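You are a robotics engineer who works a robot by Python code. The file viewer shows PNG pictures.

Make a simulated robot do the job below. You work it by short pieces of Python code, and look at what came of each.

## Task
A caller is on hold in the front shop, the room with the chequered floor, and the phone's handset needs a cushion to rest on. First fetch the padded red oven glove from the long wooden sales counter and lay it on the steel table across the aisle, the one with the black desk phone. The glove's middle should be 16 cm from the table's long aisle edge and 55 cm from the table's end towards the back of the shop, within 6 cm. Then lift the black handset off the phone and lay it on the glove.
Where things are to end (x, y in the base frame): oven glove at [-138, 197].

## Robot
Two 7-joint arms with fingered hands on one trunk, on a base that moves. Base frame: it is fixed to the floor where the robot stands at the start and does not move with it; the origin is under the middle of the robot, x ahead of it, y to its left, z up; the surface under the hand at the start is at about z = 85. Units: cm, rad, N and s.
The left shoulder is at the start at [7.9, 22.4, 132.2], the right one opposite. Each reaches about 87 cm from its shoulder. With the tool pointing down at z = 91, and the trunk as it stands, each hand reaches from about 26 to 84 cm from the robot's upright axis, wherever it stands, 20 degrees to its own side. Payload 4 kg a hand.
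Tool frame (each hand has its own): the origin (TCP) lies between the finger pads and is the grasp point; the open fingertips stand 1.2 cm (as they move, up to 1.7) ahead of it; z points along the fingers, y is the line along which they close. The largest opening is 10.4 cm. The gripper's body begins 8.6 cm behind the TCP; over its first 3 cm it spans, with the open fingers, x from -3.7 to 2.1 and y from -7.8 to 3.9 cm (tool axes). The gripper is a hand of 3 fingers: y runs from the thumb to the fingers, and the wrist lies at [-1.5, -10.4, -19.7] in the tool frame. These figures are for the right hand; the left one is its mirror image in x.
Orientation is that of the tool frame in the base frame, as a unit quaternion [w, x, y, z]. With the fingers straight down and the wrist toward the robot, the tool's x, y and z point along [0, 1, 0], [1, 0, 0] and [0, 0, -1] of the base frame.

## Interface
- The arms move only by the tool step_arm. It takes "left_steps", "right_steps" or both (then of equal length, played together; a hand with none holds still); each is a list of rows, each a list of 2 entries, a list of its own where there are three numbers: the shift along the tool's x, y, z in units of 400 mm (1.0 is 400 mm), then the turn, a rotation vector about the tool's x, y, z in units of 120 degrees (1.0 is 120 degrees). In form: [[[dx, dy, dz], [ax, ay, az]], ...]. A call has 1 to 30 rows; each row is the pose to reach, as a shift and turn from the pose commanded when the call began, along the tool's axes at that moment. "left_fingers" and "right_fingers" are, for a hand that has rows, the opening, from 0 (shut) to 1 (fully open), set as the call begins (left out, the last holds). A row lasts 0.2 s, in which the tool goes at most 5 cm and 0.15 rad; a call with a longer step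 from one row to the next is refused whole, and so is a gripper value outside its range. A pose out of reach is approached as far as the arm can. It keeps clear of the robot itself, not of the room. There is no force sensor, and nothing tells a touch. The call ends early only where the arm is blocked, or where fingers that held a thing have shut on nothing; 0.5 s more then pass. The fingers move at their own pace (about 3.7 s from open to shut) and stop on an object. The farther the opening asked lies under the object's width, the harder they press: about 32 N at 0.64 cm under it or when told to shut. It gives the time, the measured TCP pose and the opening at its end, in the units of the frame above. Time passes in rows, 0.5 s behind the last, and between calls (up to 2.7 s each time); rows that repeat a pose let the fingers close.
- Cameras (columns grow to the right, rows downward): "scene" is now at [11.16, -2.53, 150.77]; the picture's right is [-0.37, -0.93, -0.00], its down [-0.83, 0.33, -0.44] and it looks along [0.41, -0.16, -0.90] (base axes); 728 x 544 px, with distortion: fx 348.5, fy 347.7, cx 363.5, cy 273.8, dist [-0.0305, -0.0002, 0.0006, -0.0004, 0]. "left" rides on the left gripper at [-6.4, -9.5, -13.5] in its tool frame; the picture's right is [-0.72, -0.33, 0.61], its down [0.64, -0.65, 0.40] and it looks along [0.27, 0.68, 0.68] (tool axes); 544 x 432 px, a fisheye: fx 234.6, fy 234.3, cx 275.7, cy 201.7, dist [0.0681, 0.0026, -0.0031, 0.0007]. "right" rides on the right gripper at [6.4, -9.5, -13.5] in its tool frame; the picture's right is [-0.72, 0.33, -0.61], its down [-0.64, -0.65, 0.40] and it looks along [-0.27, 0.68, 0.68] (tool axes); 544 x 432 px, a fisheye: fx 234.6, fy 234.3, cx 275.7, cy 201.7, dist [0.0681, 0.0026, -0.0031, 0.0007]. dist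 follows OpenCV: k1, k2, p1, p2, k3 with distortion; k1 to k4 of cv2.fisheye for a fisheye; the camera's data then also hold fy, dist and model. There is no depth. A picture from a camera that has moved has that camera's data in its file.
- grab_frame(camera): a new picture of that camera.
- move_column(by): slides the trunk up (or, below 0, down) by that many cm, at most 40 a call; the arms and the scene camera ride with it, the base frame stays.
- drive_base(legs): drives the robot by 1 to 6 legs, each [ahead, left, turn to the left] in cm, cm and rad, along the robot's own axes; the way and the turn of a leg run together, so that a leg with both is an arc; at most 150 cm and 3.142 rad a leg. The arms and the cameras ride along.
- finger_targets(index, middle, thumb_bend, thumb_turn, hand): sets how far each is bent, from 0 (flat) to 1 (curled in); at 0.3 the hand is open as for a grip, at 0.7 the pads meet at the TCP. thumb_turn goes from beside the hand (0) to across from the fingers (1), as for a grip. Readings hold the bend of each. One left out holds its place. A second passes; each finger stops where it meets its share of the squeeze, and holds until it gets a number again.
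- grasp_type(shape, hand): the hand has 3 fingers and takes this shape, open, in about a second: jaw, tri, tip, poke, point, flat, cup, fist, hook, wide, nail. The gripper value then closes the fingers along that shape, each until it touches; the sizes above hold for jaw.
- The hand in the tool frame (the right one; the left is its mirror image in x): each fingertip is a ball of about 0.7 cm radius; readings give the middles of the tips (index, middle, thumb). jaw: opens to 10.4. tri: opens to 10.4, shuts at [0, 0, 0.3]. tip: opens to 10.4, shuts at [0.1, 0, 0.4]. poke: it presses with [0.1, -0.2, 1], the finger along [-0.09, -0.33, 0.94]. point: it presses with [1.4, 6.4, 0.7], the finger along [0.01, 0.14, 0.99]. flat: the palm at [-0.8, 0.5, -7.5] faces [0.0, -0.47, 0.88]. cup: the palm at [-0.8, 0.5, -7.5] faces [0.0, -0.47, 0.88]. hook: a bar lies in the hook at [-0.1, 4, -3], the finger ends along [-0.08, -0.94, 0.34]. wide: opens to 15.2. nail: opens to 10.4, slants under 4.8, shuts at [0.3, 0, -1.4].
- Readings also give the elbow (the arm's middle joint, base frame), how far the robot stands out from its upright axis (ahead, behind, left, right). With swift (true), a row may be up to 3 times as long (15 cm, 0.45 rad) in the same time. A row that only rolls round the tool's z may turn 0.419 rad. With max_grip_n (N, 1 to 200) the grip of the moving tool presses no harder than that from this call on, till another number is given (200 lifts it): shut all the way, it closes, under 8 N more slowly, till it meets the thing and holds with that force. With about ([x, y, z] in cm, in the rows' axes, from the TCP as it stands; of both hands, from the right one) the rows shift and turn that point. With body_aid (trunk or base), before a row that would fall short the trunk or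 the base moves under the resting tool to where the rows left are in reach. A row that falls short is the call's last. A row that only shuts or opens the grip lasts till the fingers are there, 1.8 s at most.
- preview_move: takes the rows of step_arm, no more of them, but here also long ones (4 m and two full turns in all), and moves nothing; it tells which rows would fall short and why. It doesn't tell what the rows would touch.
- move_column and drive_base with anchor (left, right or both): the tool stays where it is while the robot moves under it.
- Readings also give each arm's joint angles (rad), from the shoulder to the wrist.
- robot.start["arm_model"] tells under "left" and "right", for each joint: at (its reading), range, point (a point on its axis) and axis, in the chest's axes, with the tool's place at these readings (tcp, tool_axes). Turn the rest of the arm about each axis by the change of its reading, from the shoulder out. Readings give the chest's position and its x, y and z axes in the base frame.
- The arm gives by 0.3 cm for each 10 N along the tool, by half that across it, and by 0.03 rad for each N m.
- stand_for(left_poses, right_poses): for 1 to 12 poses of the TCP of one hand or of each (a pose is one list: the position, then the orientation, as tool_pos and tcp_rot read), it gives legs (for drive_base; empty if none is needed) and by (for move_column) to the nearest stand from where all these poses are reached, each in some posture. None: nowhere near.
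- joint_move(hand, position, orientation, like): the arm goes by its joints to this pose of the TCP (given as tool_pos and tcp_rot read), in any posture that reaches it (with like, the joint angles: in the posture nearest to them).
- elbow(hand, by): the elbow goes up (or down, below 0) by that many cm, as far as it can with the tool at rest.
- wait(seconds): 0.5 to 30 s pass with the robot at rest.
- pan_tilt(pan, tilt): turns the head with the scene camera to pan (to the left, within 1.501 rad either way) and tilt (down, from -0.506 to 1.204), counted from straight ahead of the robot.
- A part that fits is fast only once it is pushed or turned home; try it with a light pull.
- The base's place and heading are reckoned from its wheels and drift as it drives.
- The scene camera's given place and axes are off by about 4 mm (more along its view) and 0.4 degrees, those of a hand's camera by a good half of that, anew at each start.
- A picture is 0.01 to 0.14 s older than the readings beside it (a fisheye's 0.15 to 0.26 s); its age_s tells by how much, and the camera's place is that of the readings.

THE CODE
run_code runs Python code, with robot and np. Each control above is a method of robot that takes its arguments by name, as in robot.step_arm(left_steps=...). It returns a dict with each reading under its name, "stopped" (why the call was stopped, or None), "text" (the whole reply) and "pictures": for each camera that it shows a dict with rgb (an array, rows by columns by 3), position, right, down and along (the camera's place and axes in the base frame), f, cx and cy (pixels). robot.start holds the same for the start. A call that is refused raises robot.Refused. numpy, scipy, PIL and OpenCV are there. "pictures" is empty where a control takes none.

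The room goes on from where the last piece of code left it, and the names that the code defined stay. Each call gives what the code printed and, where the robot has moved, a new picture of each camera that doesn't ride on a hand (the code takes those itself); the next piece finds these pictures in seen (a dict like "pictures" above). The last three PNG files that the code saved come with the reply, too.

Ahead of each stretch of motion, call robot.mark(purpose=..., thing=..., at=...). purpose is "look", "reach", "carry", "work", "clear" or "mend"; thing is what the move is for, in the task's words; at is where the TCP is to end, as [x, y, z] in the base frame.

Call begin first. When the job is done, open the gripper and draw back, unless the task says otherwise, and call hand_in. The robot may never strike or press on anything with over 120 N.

Request:
begin()

```text
The code runs in /workdir/runs/start0.
time: 0.0
left_tool_pos: [50.7, 7.59, 110.53]
left_tcp_rot: [-0.001, 0.708, 0.707, 0.0]
left_width: 10.38
left_shape: jaw
left_bend: [0.3, 0.3, 0.3, 0.97]
left_fingertips: [[-0.65, 5.76, 0.32], [1.09, 5.92, 0.35], [-0.02, -5.94, 0.25]]
left_joint angles: [0.456, -0.051, -0.265, 2.187, -0.171, -2.007, 0.302]
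left_elbow: [23.5, 18.8, 104.24]
right_tool_pos: [53.06, -30.61, 115.14]
right_tcp_rot: [-0.002, 0.707, 0.707, -0.001]
right_width: 10.36
right_shape: jaw
right_bend: [0.3, 0.3, 0.3, 0.97]
right_fingertips: [[0.58, 5.78, 0.29], [-1.07, 5.86, 0.44], [-0.01, -5.89, 0.21]]
right_joint angles: [0.414, 0.867, 0.028, 2.145, 0.806, -1.745, 0.517]
right_elbow: [21.46, -45.89, 114.67]
trunk travel left (down, up): [-73.5, 20.5]
robot x, y, heading: [0.16, 0.22, -0.001]
stands out: [60.6, 33.4, 29.6, 54.1]
chest position: [0.36, -0.11, 131.96]
chest axes: [[1.0, 0.0, -0.0022], [0.0, 1.0, 0.0014], [0.0022, -0.0014, 1.0]]
head pan, tilt: [-0.38, 1.114]
at 0 s; pictures: scene
```

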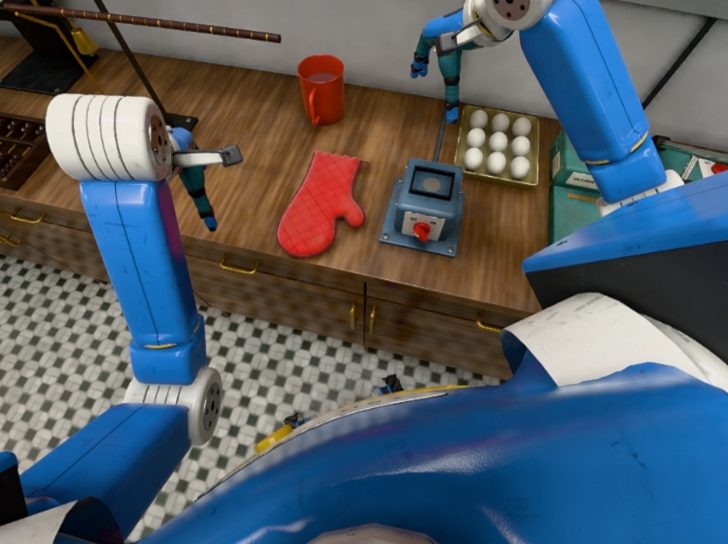

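```python
from PIL import Image
import cv2
print(robot.start.keys())
for k,v in robot.start.items():
    if k not in('pictures','text'): print(k,v)
p=robot.start['pictures']['scene']; print({k:v for k,v in p.items() if k!='rgb'})
Image.fromarray(p['rgb']).resize((1456,1088),Image.LANCZOS).save('s0.png')
for c in('left','right'):
    r=robot.grab_frame(camera=c); q=r['pictures'][c]; print({k:v for k,v in q.items() if k!='rgb'})
    Image.fromarray(q['rgb']).resize((1088,864),Image.LANCZOS).save(c+'0.png')
    globals()[c+'0']=q
s0=p
```

```text
dict_keys(['stopped', 'text', 'time', 'left_tool_pos', 'left_tcp_rot', 'left_width', 'left_shape', 'left_bend', 'left_fingertips', 'left_joint angles', 'left_elbow', 'right_tool_pos', 'right_tcp_rot', 'right_width', 'right_shape', 'right_bend', 'right_fingertips', 'right_joint angles', 'right_elbow', 'trunk travel left (down, up)', 'robot x, y, heading', 'stands out', 'chest position', 'chest axes', 'head pan, tilt', 'pictures', 'arm_model'])
stopped None
time 0.0
left_tool_pos [50.7, 7.59, 110.53]
left_tcp_rot [-0.001, 0.708, 0.707, 0.0]
left_width 10.38
left_shape jaw
left_bend [0.3, 0.3, 0.3, 0.97]
left_fingertips [[-0.65, 5.76, 0.32], [1.09, 5.92, 0.35], [-0.02, -5.94, 0.25]]
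left_joint angles [0.456, -0.051, -0.265, 2.187, -0.171, -2.007, 0.302]
left_elbow [23.5, 18.8, 104.24]
right_tool_pos [53.06, -30.61, 115.14]
right_tcp_rot [-0.002, 0.707, 0.707, -0.001]
right_width 10.36
right_shape jaw
right_bend [0.3, 0.3, 0.3, 0.97]
right_fingertips [[0.58, 5.78, 0.29], [-1.07, 5.86, 0.44], [-0.01, -5.89, 0.21]]
right_joint angles [0.414, 0.867, 0.028, 2.145, 0.806, -1.745, 0.517]
right_elbow [21.46, -45.89, 114.67]
trunk travel left (down, up) [-73.5, 20.5]
robot x, y, heading [0.16, 0.22, -0.001]
stands out [60.6, 33.4, 29.6, 54.1]
chest position [0.36, -0.11, 131.96]
chest axes [[1.0, 0.0, -0.0022], [0.0, 1.0, 0.0014], [0.0022, -0.0014, 1.0]]
head pan, tilt [-0.38, 1.114]
arm_model {'left': {'at': [0.45571, -0.05009, -0.26564, 2.18655, -0.17157, -2.00748, 0.30159], 'range': [[-1.15192, 2.96706], [-0.40143, 2.56563], [-2.56563, 2.56563], [0.03491, 2.51327], [-2.86234, 2.86234], [-2.00713, 2.00713], [-3.00197, 3.00197]], 'point': [[6.71, 15.68, 0.08], [7.62, 22.62, 0.27], [11.61, 21.85, -8.42], [23.39, 18.91, -27.48], [30.29, 15.31, -20.18], [39.73, 9.48, -1.46], [43.06, 9.48, -5.85]], 'axis': [[0.0007, -0.9557, -0.2942], [0.897, -0.1295, 0.4227], [-0.4155, 0.0797, 0.9061], [-0.3812, -0.9197, -0.0939], [-0.4342, 0.2678, -0.8601], [-0.2363, -0.9552, -0.1781], [-0.604, 0.0008, 0.797]], 'slides': [False, False, False, False, False, False, False], 'tcp': [50.23, 7.95, -21.16], 'tool_axes': [[-0.0004, 1.0, -0.0014], [1.0, 0.0004, 0.0027], [0.0027, -0.0014, -1.0]]}, 'right': {'at': [0.41417, 0.86725, 0.02862, 2.14518, 0.80634, -1.74533, 0.51697], 'range': [[-1.15192, 2.96706], [-0.40143, 2.56563], [-2.56563, 2.56563], [0.03491, 2.51327], [-2.86234, 2.86234], [-2.00713, 2.00713], [-3.00197, 3.00197]], 'point': [[6.71, -15.32, 0.12], [7.54, -22.27, 0.3], [10.81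, -29.39, -5.24], [21.17, -45.72, -16.94], [29.42, -42.43, -11.02], [41.97, -31.82, 3.23], [45.3, -31.83, -1.15]], 'axis': [[-0.0007, -0.9549, 0.2968], [-0.9146, -0.1195, -0.3864], [0.3407, -0.7423, -0.577], [-0.244, -0.6625, 0.7082], [0.5771, 0.4877, 0.6551], [0.3937, -0.8689, 0.3001], [0.6044, -0.0013, -0.7967]], 'slides': [False, False, False, False, False, False, False], 'tcp': [52.48, -30.34, -16.46], 'tool_axes': [[0.0001, 1.0, -0.0016], [1.0, -0.0001, 0.0033], [0.0033, -0.0016, -1.0]]}}
{'position': array([ 11.16,  -2.53, 150.77]), 'right': array([-3.713e-01, -9.285e-01, -4.000e-04]), 'down': array([-0.8341,  0.3338, -0.4391]), 'along': array([ 0.4078, -0.1627, -0.8984]), 'f': 348.5, 'cx': 363.5, 'cy': 273.8, 'fy': 347.7, 'dist': array([-0.0305, -0.0002,  0.0006, -0.0004,  0.    ]), 'model': 'radial', 'age_s': 0.025}
{'position': array([ 41.2 ,   1.24, 123.99]), 'right': array([-0.3277, -0.7175, -0.6148]), 'down': array([-0.6523,  0.6425, -0.4021]), 'along': array([ 0.6834,  0.2692, -0.6785]), 'f': 234.6, 'cx': 275.7, 'cy': 201.7, 'fy': 234.3, 'dist': array([ 0.0681,  0.0026, -0.0031,  0.0007]), 'model': 'fisheye', 'age_s': 0.245}
{'position': array([ 43.67, -24.4 , 128.61]), 'right': array([ 0.3265, -0.7206,  0.6117]), 'down': array([-0.6549, -0.6391, -0.4032]), 'along': array([ 0.6815, -0.269 , -0.6806]), 'f': 234.6, 'cx': 275.7, 'cy': 201.7, 'fy': 234.3, 'dist': array([ 0.0681,  0.0026, -0.0031,  0.0007]), 'model': 'fisheye', 'age_s': 0.211}
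at 0 s; pictures: s0.png, left0.png, right0.png
```

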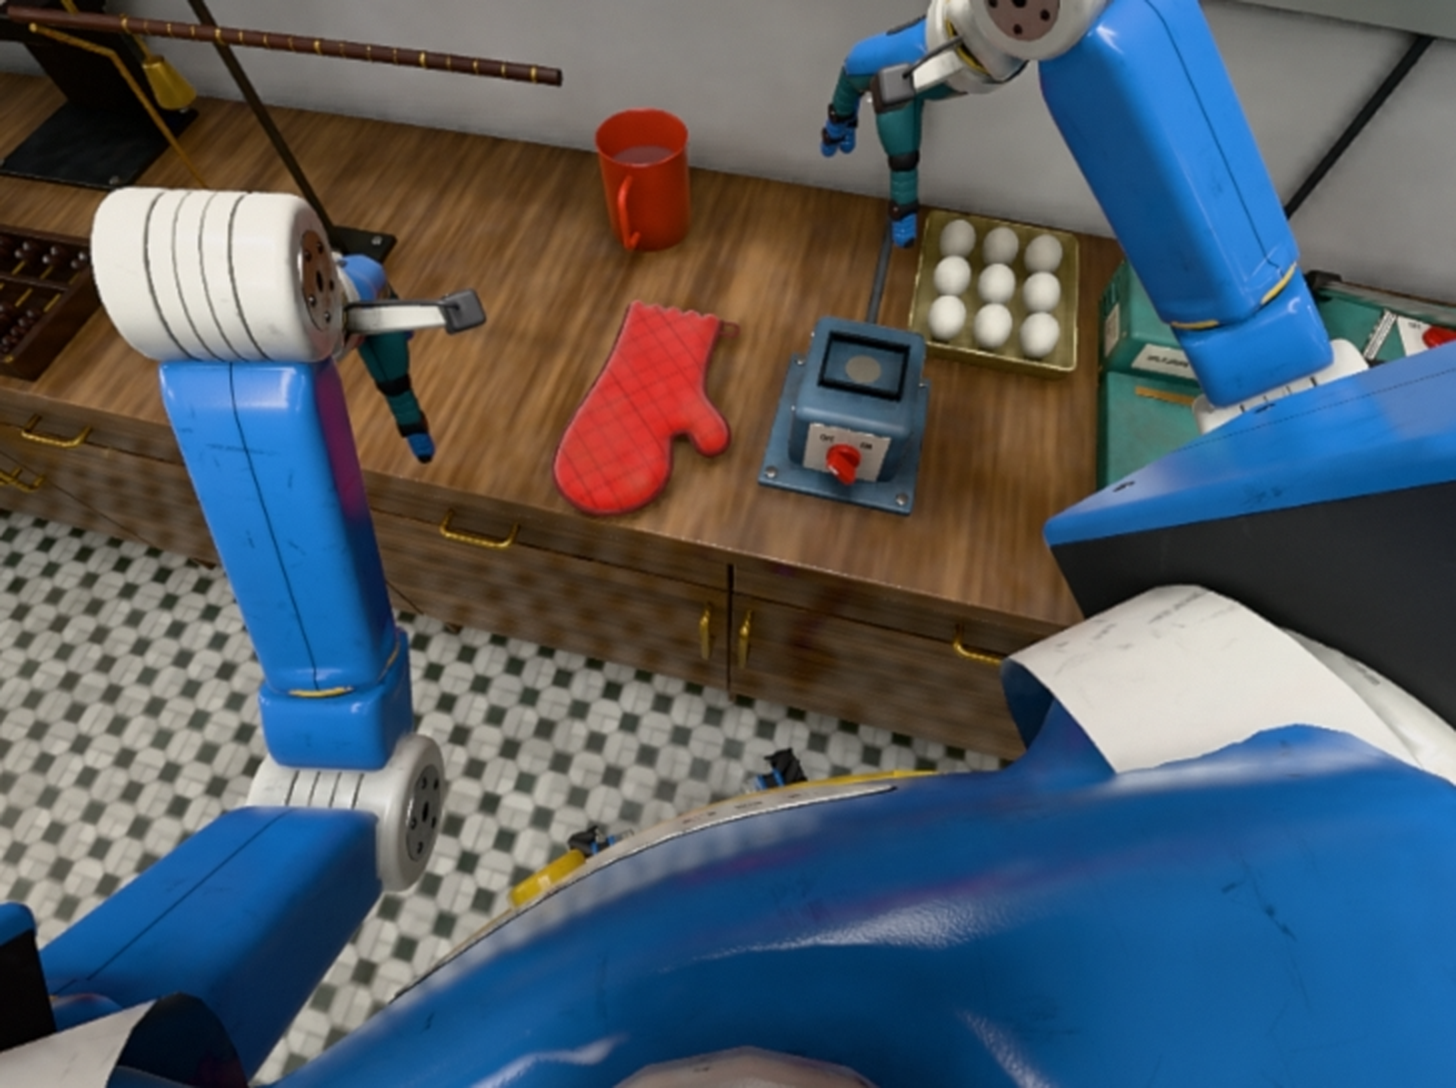

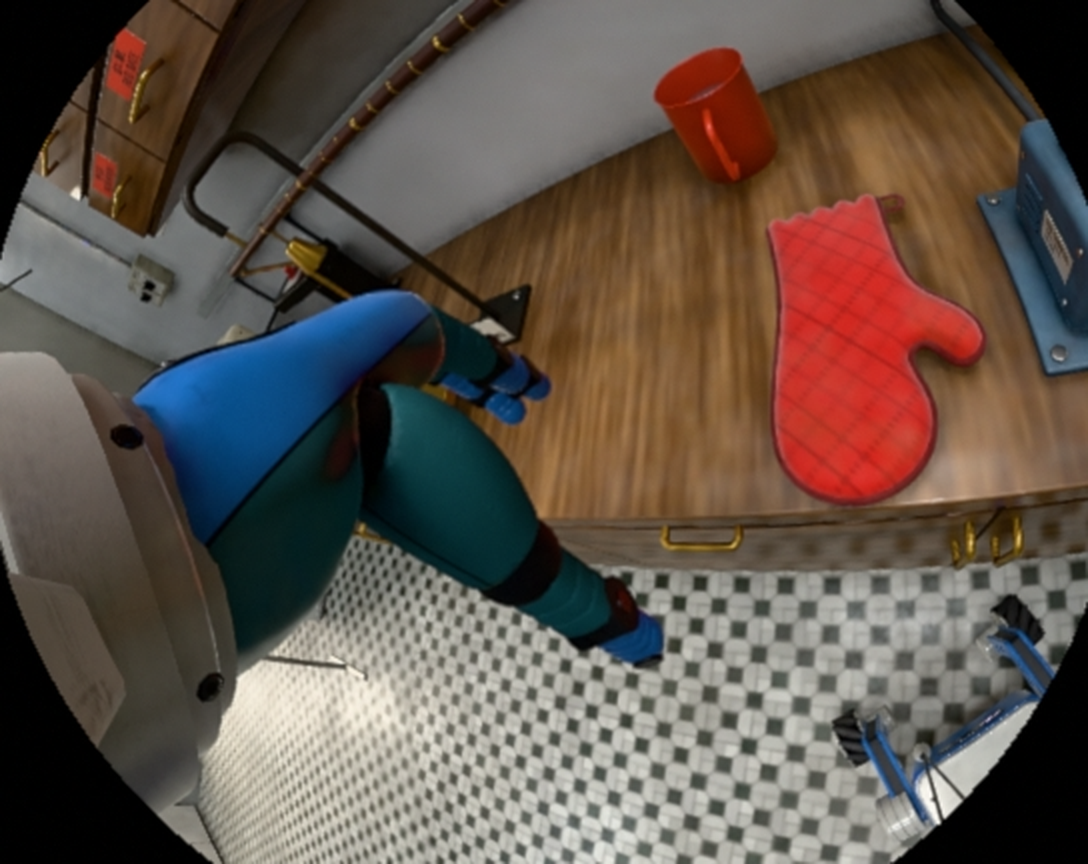

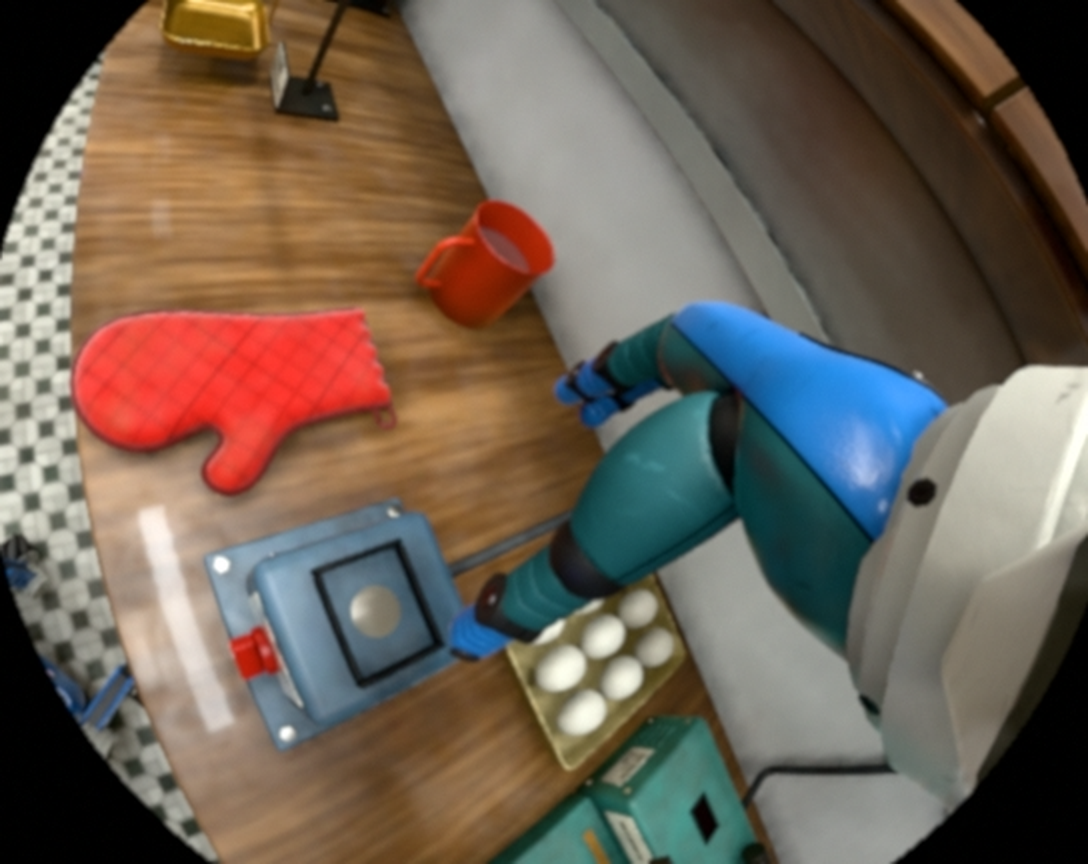

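```python
from scipy.spatial.transform import Rotation as Rot
def Kof(p): return np.array([[p['f'],0,p['cx']],[0,p.get('fy',p['f']),p['cy']],[0,0,1.]])
def ray(p,u,v):
    pt=np.array([[[u,v]]],float)
    if p.get('model')=='fisheye': n=cv2.fisheye.undistortPoints(pt,Kof(p),np.array(p['dist'],float))[0,0]
    else: n=cv2.undistortPoints(pt,Kof(p),np.array(p['dist'],float))[0,0]
    d=n[0]*np.array(p['right'])+n[1]*np.array(p['down'])+np.array(p['along'])
    return np.array(p['position'],float),d/np.linalg.norm(d)
def onz(p,u,v,z):
    o,d=ray(p,u,v); return o+d*(z-o[2])/d[2]
def proj(p,X):
    X=np.atleast_2d(np.array(X,float))-p['position']
    c=np.stack([X@p['right'],X@p['down'],X@p['along']],1)
    if p.get('model')=='fisheye':
        r=np.hypot(c[:,0],c[:,1]); th=np.arctan2(r,c[:,2]); k=p['dist']
        td=th*(1+k[0]*th**2+k[1]*th**4+k[2]*th**6+k[3]*th**8)
        return np.stack([p['f']*td*c[:,0]/r+p['cx'],p['fy']*td*c[:,1]/r+p['cy']],1)
    return cv2.projectPoints(c.reshape(-1,1,3),np.zeros(3),np.zeros(3),Kof(p),np.array(p['dist'],float))[0][:,0]
def tri(obs):
    A=np.zeros((3,3));b=np.zeros(3);R=[]
    for p,u,v in obs:
        o,d=ray(p,u,v);M=np.eye(3)-np.outer(d,d);A+=M;b+=M@o;R.append((o,M))
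    X=np.linalg.solve(A,b); return X,[round(float(np.linalg.norm(M@(X-o))),2) for o,M in R]
def h(u,v): return ((u+.5)/2-.5,(v+.5)/2-.5)
np.set_printoptions(precision=2,suppress=True)
def crop(p,u0,v0,u1,v1,name,s=5):
    Image.fromarray(p['rgb'][v0:v1,u0:u1]).resize(((u1-u0)*s,(v1-v0)*s),Image.BICUBIC).save(name)
for n,a,b,c in [('cuffL',(634,302),(770,224),(362,311)),('cuffR',(719,319),(874,197),(389,402)),('loop',(729,329),(891,205),(386,418)),('screw',(772,472),(1059,353),(221,564)),('screw2',(800,362),(995,201),(394,511))]:
    print(n,tri([(s0,*h(*a)),(left0,*h(*b)),(right0,*h(*c))]))
def redmask(p):
    a=p['rgb'].astype(int); return ((a[...,0]>110)&(a[...,0]>2.2*a[...,1])&(a[...,0]>2.2*a[...,2])).astype(np.uint8)
def topview(p,x0,x1,y0,y1,z,s=20):
    # picture: up = +x , left = +y
    xs=np.arange(x1,x0,-1/s); ys=np.arange(y1,y0,-1/s)
    X,Y=np.meshgrid(xs,ys,indexing='ij')
    uv=proj(p,np.stack([X.ravel(),Y.ravel(),np.full(X.size,z)],1)).reshape(X.shape+(2,)).astype(np.float32)
    im=cv2.remap(p['rgb'],uv[...,0],uv[...,1],cv2.INTER_CUBIC)
    st=5 if s>=8 else 20
    for x in np.arange(np.ceil(x0/st)*st,x1,st):
        r=int((x1-x)*s); cv2.line(im,(0,r),(im.shape[1],r),(255,255,255),1); cv2.putText(im,'%d'%x,(2,r-2),0,.45,(255,255,0),1)
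    for y in np.arange(np.ceil(y0/st)*st,y1,st):
        c=int((y1-y)*s); cv2.line(im,(c,0),(c,im.shape[0]),(255,255,255),1); cv2.putText(im,'%d'%y,(c+2,12),0,.45,(255,255,0),1)
    return im
Image.fromarray(np.hstack([topview(p,38,85,-30,5,86.5,15) for p in(s0,left0,right0)])).save('t.png')
crop(left0,360,80,520,270,'c1.png'); crop(right0,20,130,220,270,'c2.png')
```

```text
cuffL (array([ 77.19, -15.95,  86.2 ]), [0.36, 0.27, 0.11])
cuffR (array([ 70.34, -24.87,  86.29]), [0.23, 0.16, 0.1])
loop (array([ 69.08, -25.7 ,  85.35]), [0.17, 0.02, 0.17])
screw (array([ 47.64, -22.14,  85.88]), [0.23, 0.17, 0.39])
screw2 (array([ 60.97, -31.76,  85.69]), [0.3, 0.21, 0.41])
at 0 s; pictures: t.png, c1.png, c2.png
```

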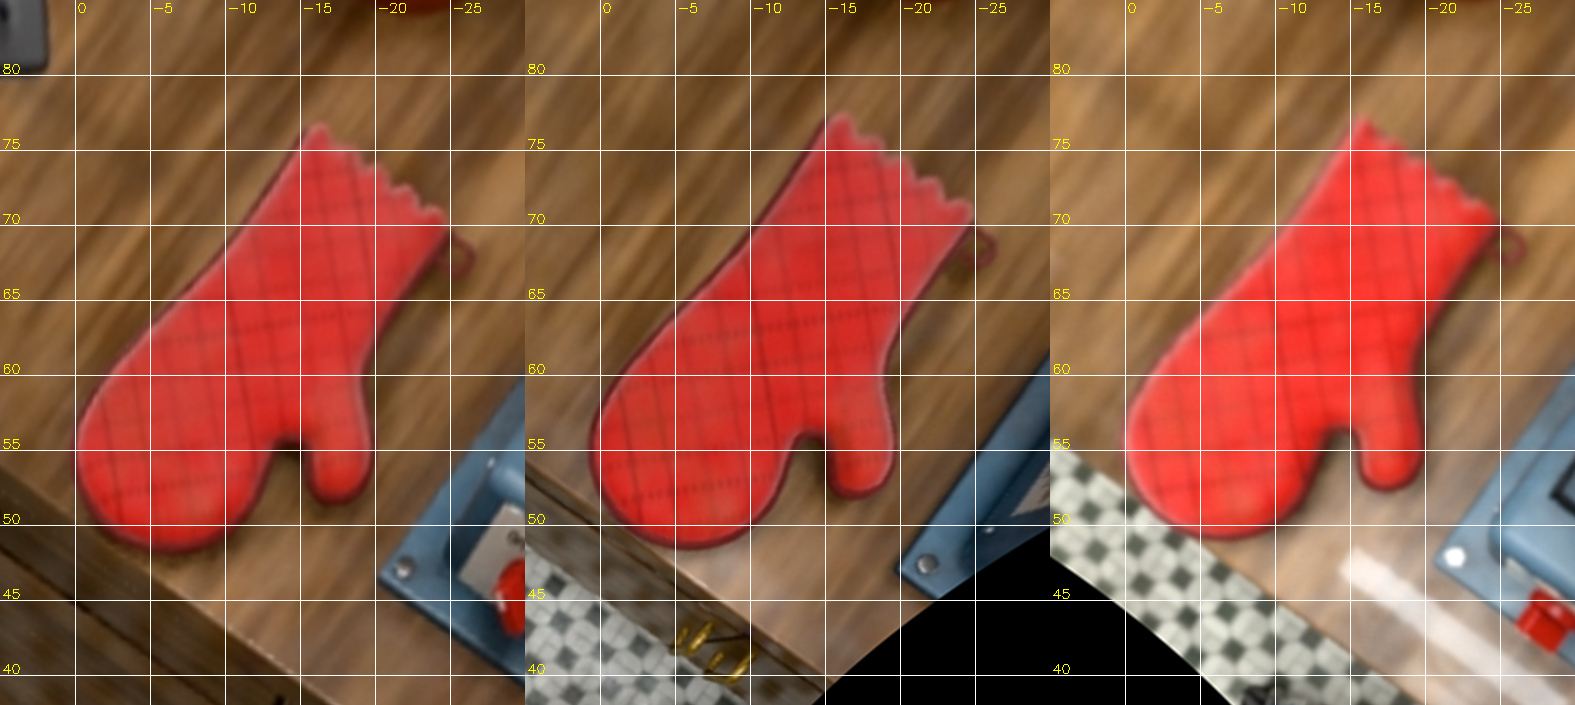

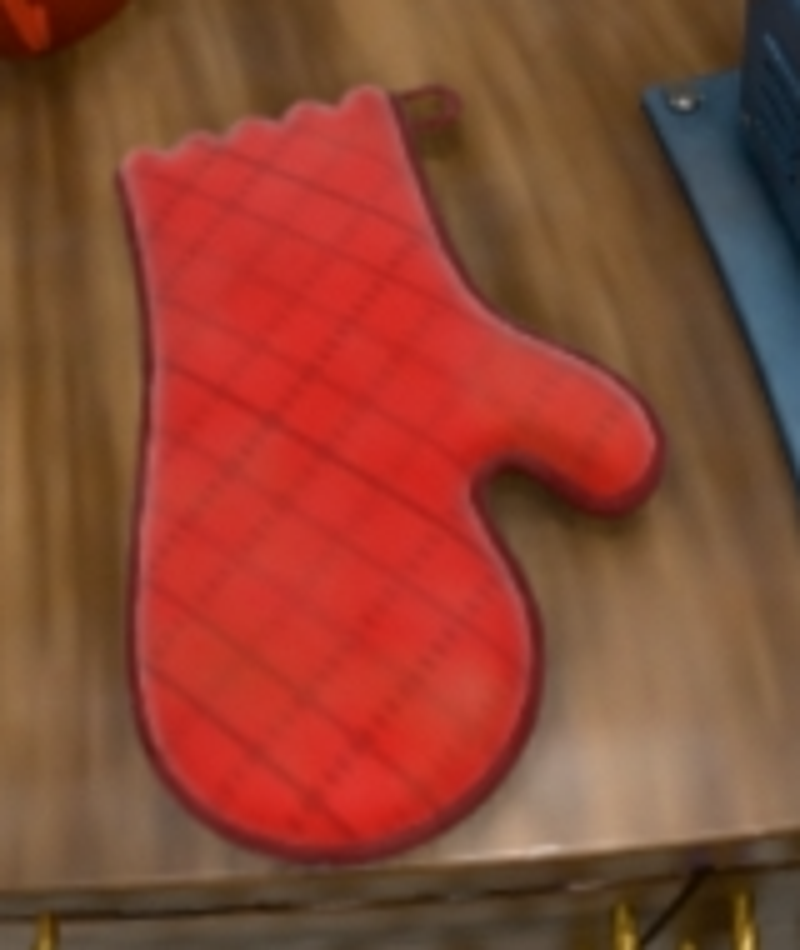

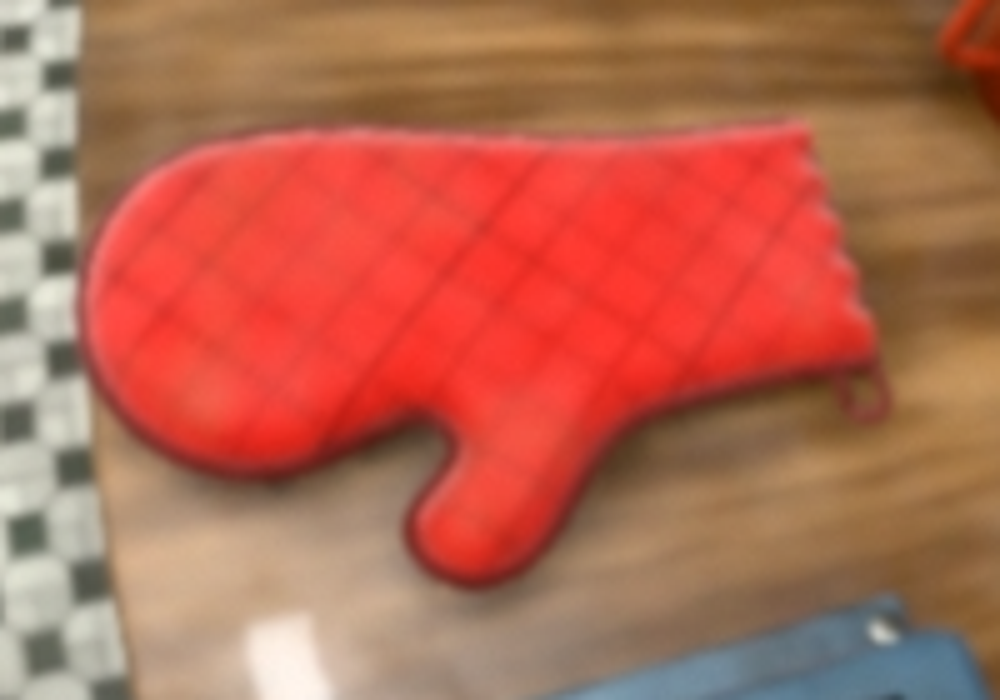

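```python
def patch(p,c,z,hw,s=6,off=(0,0),ch=None):
    g=np.arange(-hw,hw,1/s);X,Y=np.meshgrid(g+c[0]+off[0],g+c[1]+off[1],indexing='ij')
    uv=proj(p,np.stack([X.ravel(),Y.ravel(),np.full(X.size,z)],1)).reshape(X.shape+(2,)).astype(np.float32)
    a=p['rgb'].astype(np.float32); a=a.sum(2) if ch is None else a[...,ch]
    im=cv2.remap(a,uv[...,0],uv[...,1],cv2.INTER_CUBIC)
    im=cv2.GaussianBlur(im,(0,0),1)-cv2.GaussianBlur(im,(0,0),5); im-=im.mean(); return im/np.linalg.norm(im)
for n,c,hw in [('mitt',(56,-6),3),('mid',(62,-12),3),('cuff',(69,-17),2.7),('woodL',(70,-1),5),('woodR',(68,-31),2.5),('woodN',(47,-15),2.5),('woodF',(80,-28),4)]:
    zs=np.arange(83,90,.1);o=[]
    for a,b in((s0,left0),(s0,right0),(left0,right0)):
        sc=[(patch(a,c,z,hw)*patch(b,c,z,hw)).sum() for z in zs]; o.append((round(zs[np.argmax(sc)],1),round(float(max(sc)),2)))
    print(n,o)
Image.fromarray(np.hstack([topview(p,20,120,-70,40,85,6) for p in(s0,left0)])).save('t.png')
crop(s0,260,135,385,270,'c1.png',7)
```

```text
mitt [(np.float64(86.7), 0.73), (np.float64(87.3), 0.52), (np.float64(87.0), 0.72)]
mid [(np.float64(86.0), 0.97), (np.float64(87.4), 0.6), (np.float64(87.1), 0.89)]
cuff [(np.float64(86.7), 0.75), (np.float64(87.4), 0.56), (np.float64(87.3), 0.95)]
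woodL [(np.float64(83.0), 0.45), (np.float64(86.6), 0.9), (np.float64(84.3), 0.86)]
woodR [(np.float64(84.0), 0.97), (np.float64(89.9), 0.69), (np.float64(84.9), 0.98)]
woodN [(np.float64(84.3), 0.84), (np.float64(89.6), 0.39), (np.float64(88.6), 0.09)]
woodF [(np.float64(83.3), 0.93), (np.float64(87.8), 0.82), (np.float64(84.6), 0.97)]
at 0 s; pictures: t.png, c1.png
```

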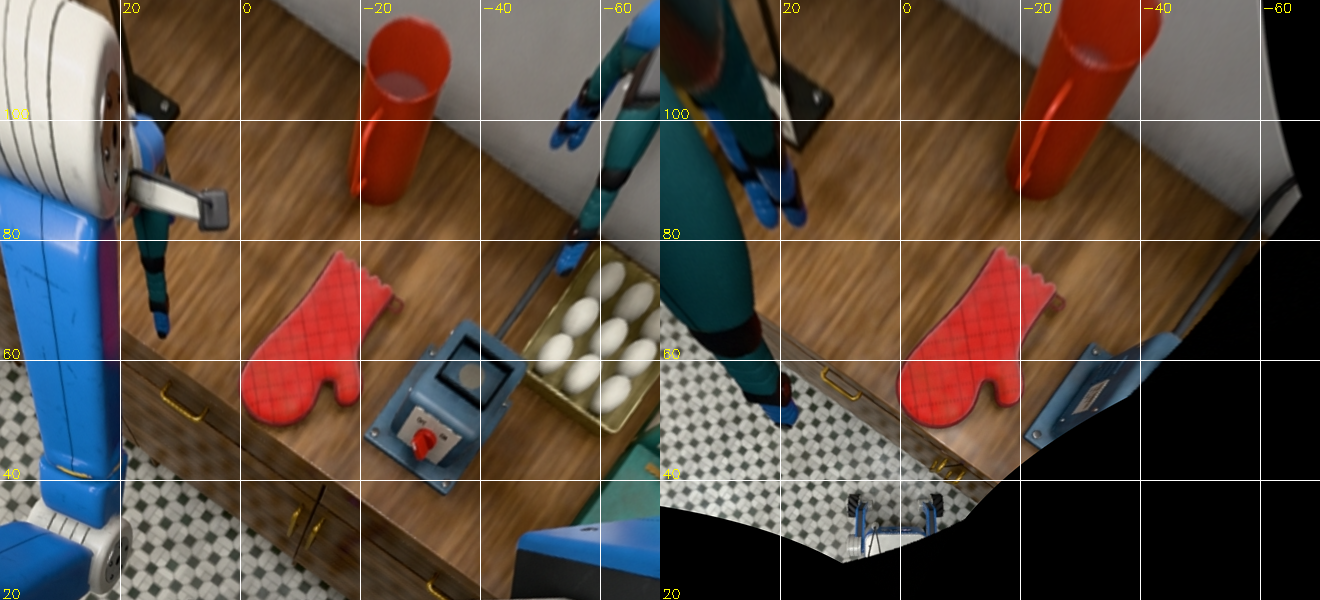

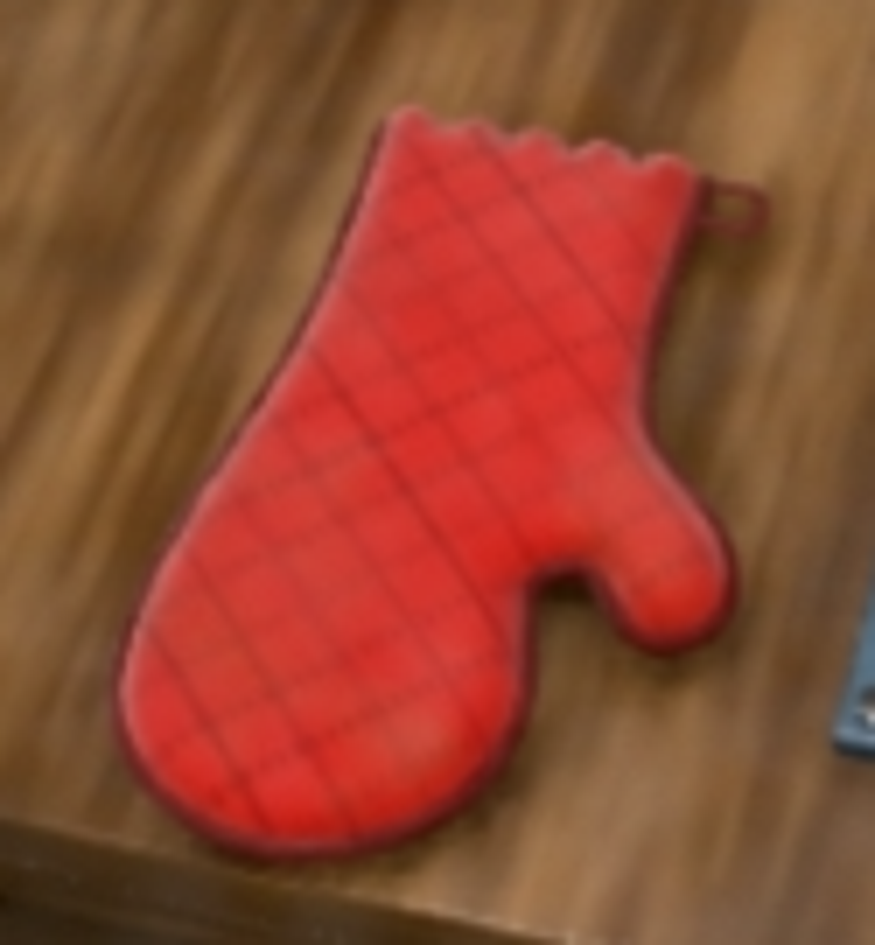

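```python
robot.mark(purpose='look',thing='steel table across the aisle',at=robot.start['left_tool_pos'])
r=robot.pan_tilt(pan=1.5,tilt=0.4); print(r['text']); print(r['pictures'].keys())
s1=robot.grab_frame(camera='scene')['pictures']['scene']
Image.fromarray(s1['rgb']).resize((1456,1088),Image.LANCZOS).save('s1.png')
print(proj(s1,[-138,197,85]))
```

```text
time: 2.2
left_tool_pos: [50.72, 7.58, 110.53]
left_tcp_rot: [-0.002, 0.708, 0.707, -0.001]
left_width: 10.38
left_shape: jaw
left_bend: [0.3, 0.3, 0.3, 0.97]
left_fingertips: [[-0.65, 5.76, 0.32], [1.09, 5.92, 0.35], [-0.02, -5.94, 0.25]]
left_joint angles: [0.457, -0.051, -0.265, 2.185, -0.171, -2.009, 0.302]
left_elbow: [23.88, 18.71, 104.38]
right_tool_pos: [53.07, -30.62, 115.1]
right_tcp_rot: [-0.002, 0.707, 0.707, -0.001]
right_width: 10.36
right_shape: jaw
right_bend: [0.3, 0.3, 0.3, 0.97]
right_fingertips: [[0.58, 5.78, 0.29], [-1.07, 5.86, 0.44], [-0.01, -5.89, 0.21]]
right_joint angles: [0.414, 0.867, 0.03, 2.143, 0.806, -1.745, 0.517]
right_elbow: [21.46, -45.89, 114.67]
trunk travel left (down, up): [-73.5, 20.5]
robot x, y, heading: [0.16, 0.22, -0.001]
stands out: [60.6, 33.4, 29.6, 54.1]
chest position: [0.36, -0.1, 131.96]
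chest axes: [[1.0, 0.0, -0.0022], [0.0, 1.0, 0.0013], [0.0022, -0.0013, 1.0]]
head pan, tilt: [1.497, 0.4]
dict_keys([])
[[ 82.39 270.02]]
at 2 s; pictures: scene, s1.png
```

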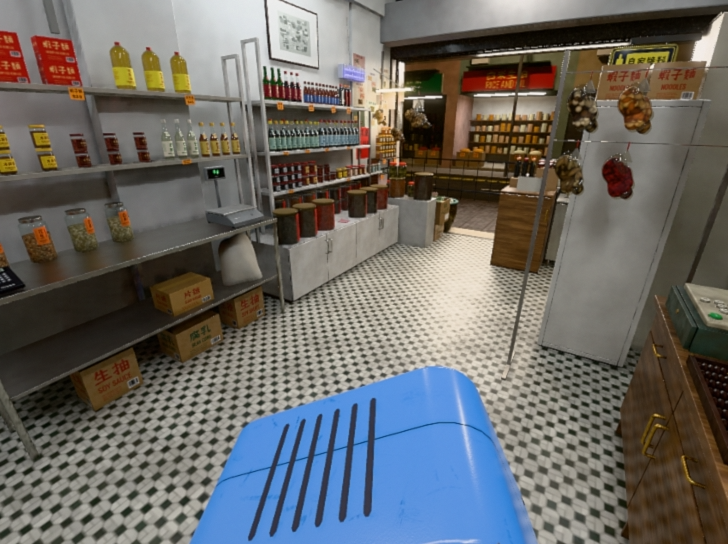

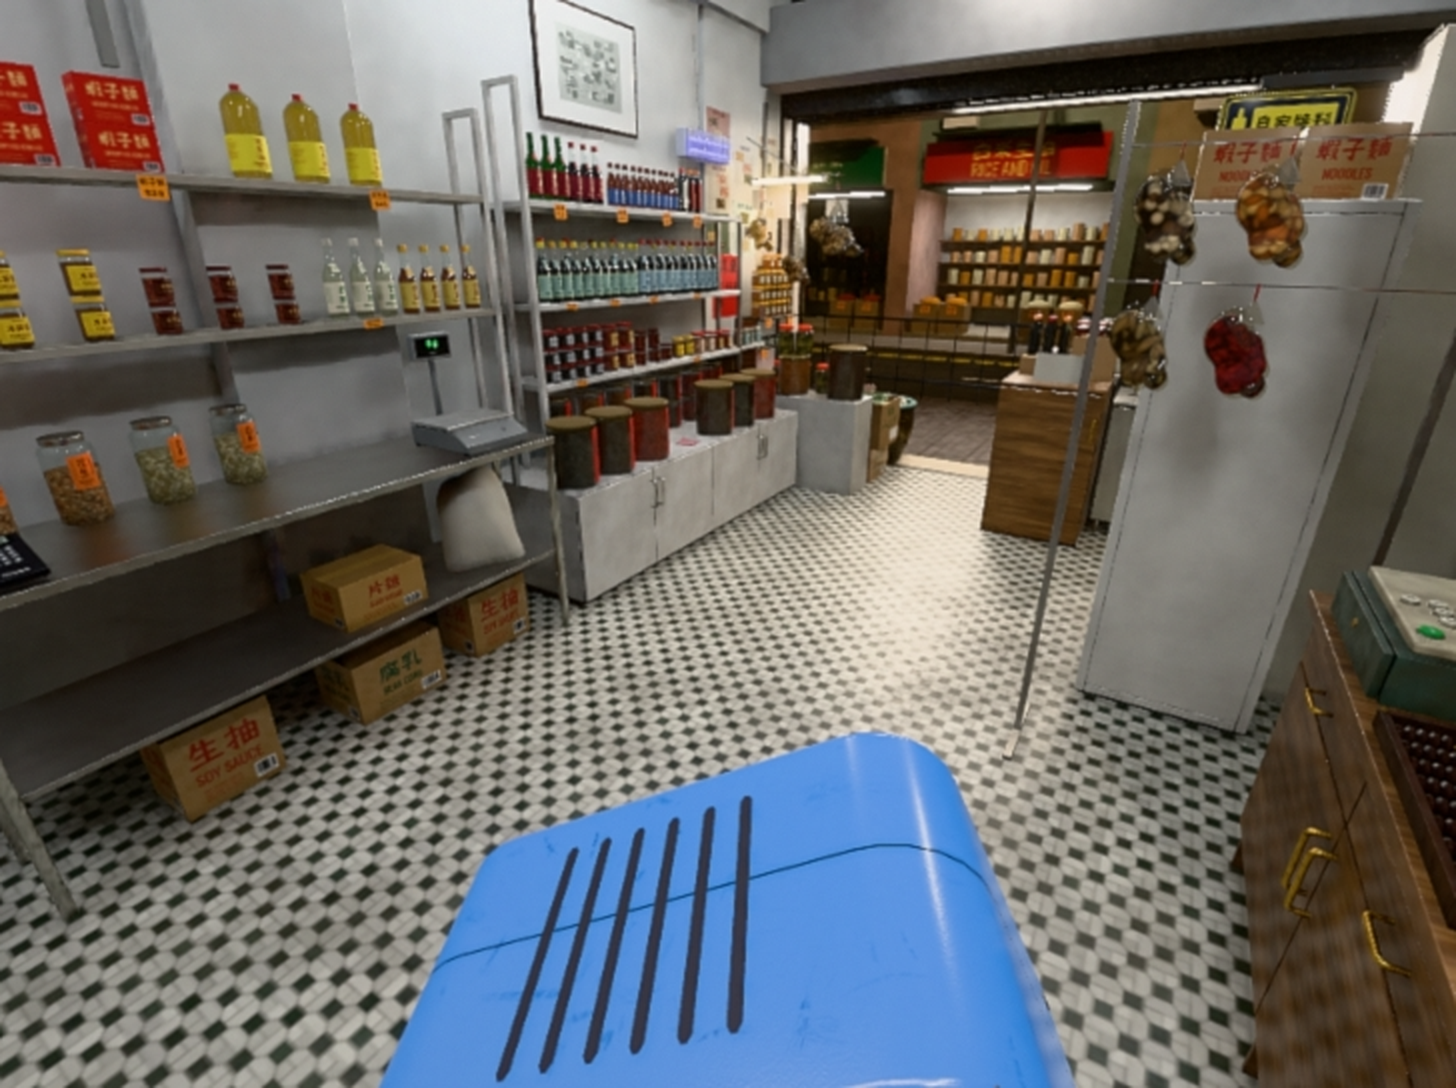

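```python
a=onz(s1,*h(72,918),0); b=onz(s1,*h(566,622),0); print(a,b,np.degrees(np.arctan2(*(b-a)[1::-1])))
for z in (80,85,88,90):
    print(z,[onz(s1,*h(*q),z)[:2] for q in[(0,598),(553,437),(92,526),(175,504),(247,485),(48,572)]])
crop(s1,0,180,290,330,'c1.png',5)
Image.fromarray(topview(s1,-200,-40,140,340,86,6)).save('t.png')
# glove outline in its own axes
def outline(p,z,box,s=10):
    x0,x1,y0,y1=box
    xs=np.arange(x0,x1,1/s); ys=np.arange(y0,y1,1/s); X,Y=np.meshgrid(xs,ys,indexing='ij')
    uv=proj(p,np.stack([X.ravel(),Y.ravel(),np.full(X.size,z)],1)).reshape(X.shape+(2,)).astype(np.float32)
    a=cv2.remap(p['rgb'],uv[...,0],uv[...,1],cv2.INTER_CUBIC).astype(float)
    m=((a[...,0]>50)&(a[...,0]>1.95*a[...,1])).astype(np.uint8)
    m=cv2.morphologyEx(m,cv2.MORPH_CLOSE,np.ones((7,7)));m=cv2.morphologyEx(m,cv2.MORPH_OPEN,np.ones((15,15)))
    c=max(cv2.findContours(m,cv2.RETR_EXTERNAL,cv2.CHAIN_APPROX_NONE)[0],key=cv2.contourArea)
    M=cv2.moments(c); c=c[:,0]
    return np.stack([xs[c[:,1]],ys[c[:,0]]],1),np.array([x0+M['m01']/M['m00']/s,y0+M['m10']/M['m00']/s])
ang=np.radians(-39); U=np.array([np.cos(ang),np.sin(ang)]); V=np.array([-U[1],U[0]])
for p in (s0,left0,right0):
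    P,c=outline(p,86,(44,81,-30,4)); print('centroid',c,c@U,c@V)
    u=P@U;v=P@V; print(u.min(),u.max(),v.min(),v.max())
    print([(int(t),round(float(v[abs(u-t)<.15].min()),1),round(float(v[abs(u-t)<.15].max()),1)) for t in np.arange(46,69,1)])
```

```text
[-155.94  145.32    0.  ] [-48.4  298.11   0.  ] 54.861037901082874
80 [array([-165.6 ,  173.16]), array([-51.41, 329.15]), array([-181.04,  225.13]), array([-167.58,  245.14]), array([-154.13,  265.37]), array([-166.02,  188.88])]
85 [array([-154.4 ,  162.46]), array([-47.66, 308.28]), array([-168.84,  211.04]), array([-156.25,  229.75]), array([-143.68,  248.66]), array([-154.8 ,  177.16])]
88 [array([-147.69,  156.04]), array([-45.41, 295.75]), array([-161.51,  202.58]), array([-149.45,  220.51]), array([-137.41,  238.63]), array([-148.06,  170.12])]
90 [array([-143.21,  151.76]), array([-43.92, 287.4 ]), array([-156.63,  196.95]), array([-144.92,  214.35]), array([-133.24,  231.94]), array([-143.57,  165.43])]
centroid [ 61.3  -12.28] 55.368123285736864 29.035251321950373
39.79029791332453 70.81407407556259 18.025620916956406 36.61969251067235
[(46, 23.0, 36.3), (47, 22.9, 36.4), (48, 23.1, 36.5), (49, 23.4, 36.6), (50, 23.7, 36.5), (51, 19.0, 36.4), (52, 18.1, 36.2), (53, 18.0, 36.2), (54, 18.2, 36.0), (55, 18.6, 36.0), (56, 19.4, 35.9), (57, 20.5, 35.8), (58, 21.5, 35.7), (59, 22.6, 35.7), (60, 23.1, 35.7), (61, 23.4, 35.6), (62, 23.6, 35.6), (63, 23.7, 35.7), (64, 23.7, 35.9), (65, 23.9, 35.9), (66, 23.8, 36.0), (67, 23.8, 36.1), (68, 23.2, 36.2)]
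centroid [ 61.78 -12.  ] 55.56222496507534 29.552281456324362
39.897577623551655 71.20264705629107 18.292131630417057 37.0416324164244
[(46, 23.4, 36.8), (47, 23.3, 37.0), (48, 23.5, 37.0), (49, 23.7, 37.0), (50, 24.1, 37.0), (51, 19.4, 36.9), (52, 18.6, 36.9), (53, 18.3, 36.7), (54, 18.4, 36.6), (55, 18.8, 36.5), (56, 19.7, 36.5), (57, 20.6, 36.4), (58, 21.8, 36.3), (59, 22.8, 36.3), (60, 23.4, 36.2), (61, 23.7, 36.3), (62, 24.0, 36.3), (63, 24.1, 36.3), (64, 24.3, 36.4), (65, 24.4, 36.5), (66, 24.4, 36.6), (67, 24.4, 36.8), (68, 24.3, 36.8)]
centroid [ 61.98 -12.31] 55.91097392719299 29.437889338319266
40.75623999209647 70.96570145691184 18.558642343877708 36.79370607094659
[(46, 23.5, 36.3), (47, 23.4, 36.4), (48, 23.5, 36.5), (49, 23.7, 36.6), (50, 24.0, 36.8), (51, 24.4, 36.5), (52, 19.1, 36.6), (53, 18.6, 36.4), (54, 18.6, 36.4), (55, 19.0, 36.2), (56, 19.7, 36.3), (57, 20.6, 36.2), (58, 21.6, 36.0), (59, 22.7, 35.9), (60, 23.3, 35.9), (61, 23.7, 35.9), (62, 23.9, 35.9), (63, 24.0, 36.0), (64, 24.1, 36.1), (65, 24.2, 36.1), (66, 24.3, 36.2), (67, 24.4, 36.4), (68, 24.3, 36.5)]
at 2 s; pictures: c1.png, t.png
```

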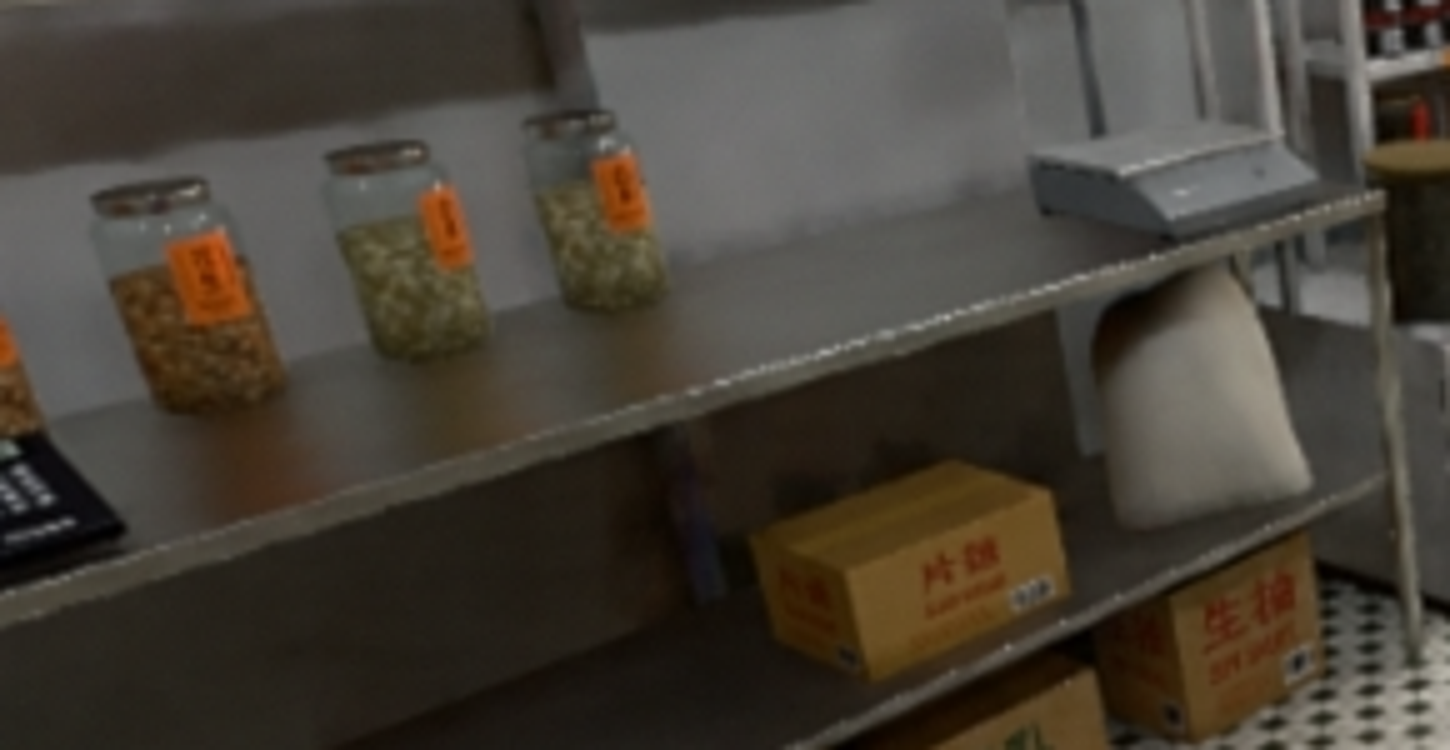

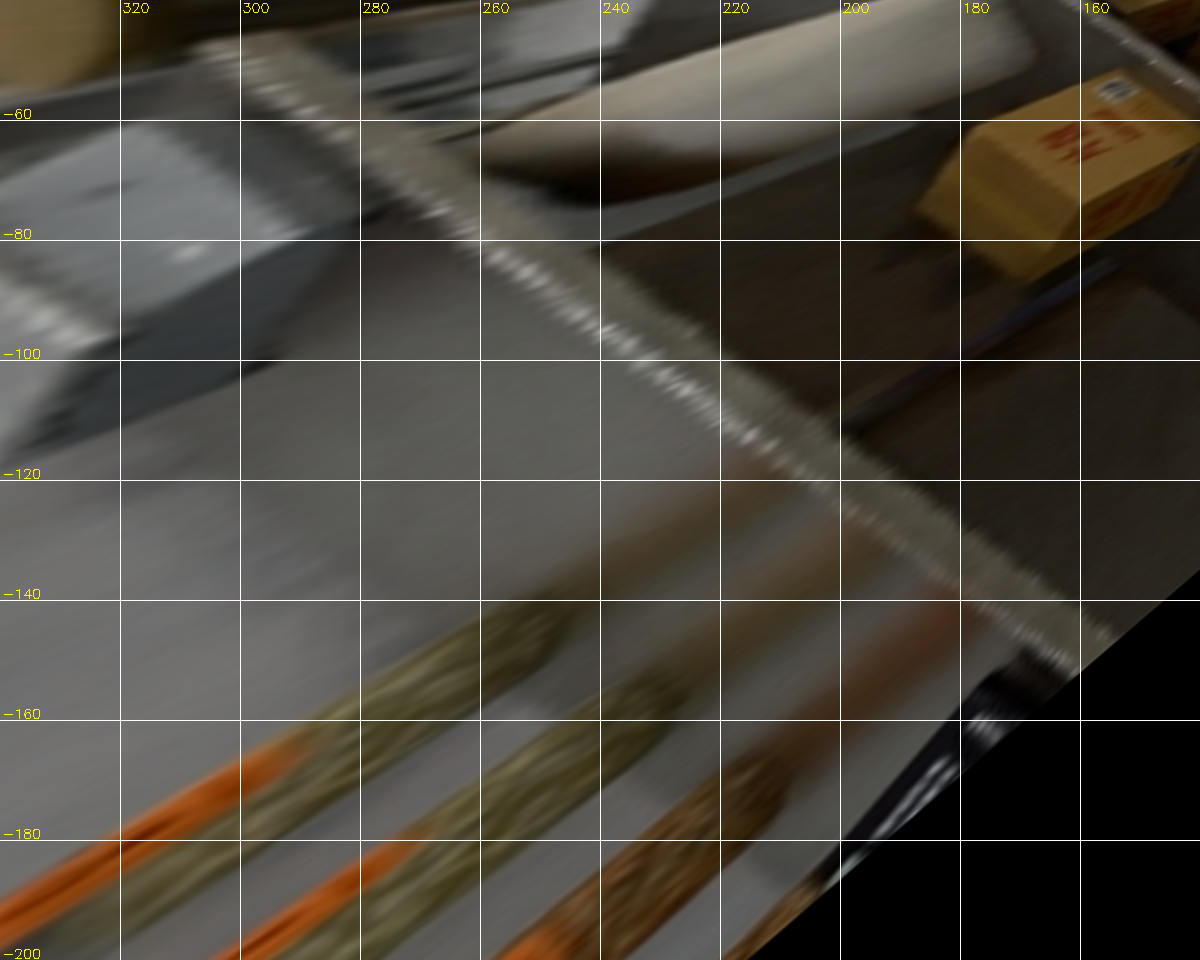

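```python
last=r
def q2R(q): return Rot.from_quat([q[1],q[2],q[3],q[0]])
def R2q(R): q=R.as_quat(); return [float(q[3]),float(q[0]),float(q[1]),float(q[2])]
R0=Rot.from_matrix(np.array([[0,1,0],[1,0,0],[0,0,-1.]]).T)
def down(yaw,pitch=0): return Rot.from_euler('z',yaw,degrees=True)*Rot.from_euler('y',-pitch,degrees=True)*R0
def pose(hd,r=None):
    r=r or last; return np.array(r[hd+'_tool_pos'],float),q2R(r[hd+'_tcp_rot'])
def torows(p0,Ra,poses):
    return [[(Ra.inv().apply(np.array(p)-p0)/40).tolist(),((Ra.inv()*R).as_rotvec()/np.radians(120)).tolist()] for p,R in poses]
def path(p0,Ra,wps,v=4.0,w=0.12,n=None,smooth=0.12):
    # waypoints -> evenly timed poses with rounded corners and eased ends
    P=[np.array(p0,float)]+[np.array(a,float) for a,_ in wps]; Q=[np.zeros(3)]+[(b*Ra.inv()).as_rotvec() for _,b in wps]
    T=np.cumsum([0]+[max(np.linalg.norm(P[i+1]-P[i])/v,np.linalg.norm(Q[i+1]-Q[i])/w,1e-3) for i in range(len(wps))])
    t=np.linspace(0,T[-1],401); D=np.stack([np.interp(t,T,c) for c in np.hstack([P,Q]).T],1)
    k=int(400*smooth)
    if k and len(wps)>1:
        E=np.vstack([2*D[0]-D[k:0:-1],D,2*D[-1]-D[-2:-k-2:-1]]); ker=np.hanning(2*k+1);ker/=ker.sum()
        D=np.stack([np.convolve(c,ker,'valid') for c in E.T],1)
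    n=n or int(np.ceil(T[-1]))+1
    sp=np.ones(n)
    if n>2: sp[0]=sp[-1]=.5
    s=np.cumsum(sp)/sp.sum()*T[-1]
    D=np.stack([np.interp(s,t,c) for c in D.T],1)
    return [(d[:3],Rot.from_rotvec(d[3:])*Ra) for d in D]
def rows(hd,wps,**k):
    p0,Ra=pose(hd); return torows(p0,Ra,path(p0,Ra,wps,**k))
def show(r,hd):
    print('stopped:',r['stopped'],{k:r[k] for k in r if k.startswith(hd) or k in('robot x, y, heading','stands out','chest position','time')})
def go(hd,wps,fingers=None,extra={},**k):
    global last
    a={hd+'_steps':rows(hd,wps,**k)}
    if fingers is not None: a[hd+'_fingers']=fingers
    last=robot.step_arm(**a,**extra); show(last,hd); return last
def pv(hd,wps,**k):
    print(robot.preview_move(**{hd+'_steps':rows(hd,wps,**k)})['text'])
def snap(c,name=None):
    q=robot.grab_frame(camera=c)['pictures'][c]
    if name: Image.fromarray(q['rgb']).resize((q['rgb'].shape[1]*2,q['rgb'].shape[0]*2),Image.LANCZOS).save(name)
    return q
G=61.7*U+29.95*V; print(G)
print('device top',tri([(s0,*h(829,332)),(right0,*h(400,541))]),tri([(s0,*h(819,385)),(right0,*h(314,573))]))
pv('right',[([*G,101],down(52)),([*G,86],down(52))])
```

```text
[ 66.8  -15.55]
device top (array([ 55.59, -31.6 ,  95.71]), [0.06, 0.06]) (array([ 50.16, -27.88,  95.04]), [0.16, 0.16])
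every row is in reach
right fingertips at the last pose, as now bent (base frame): [[69.8, -10.6, 85.8], [71.2, -11.5, 85.7], [63.1, -20.2, 85.9]]
at 2 s; pictures: scene
```

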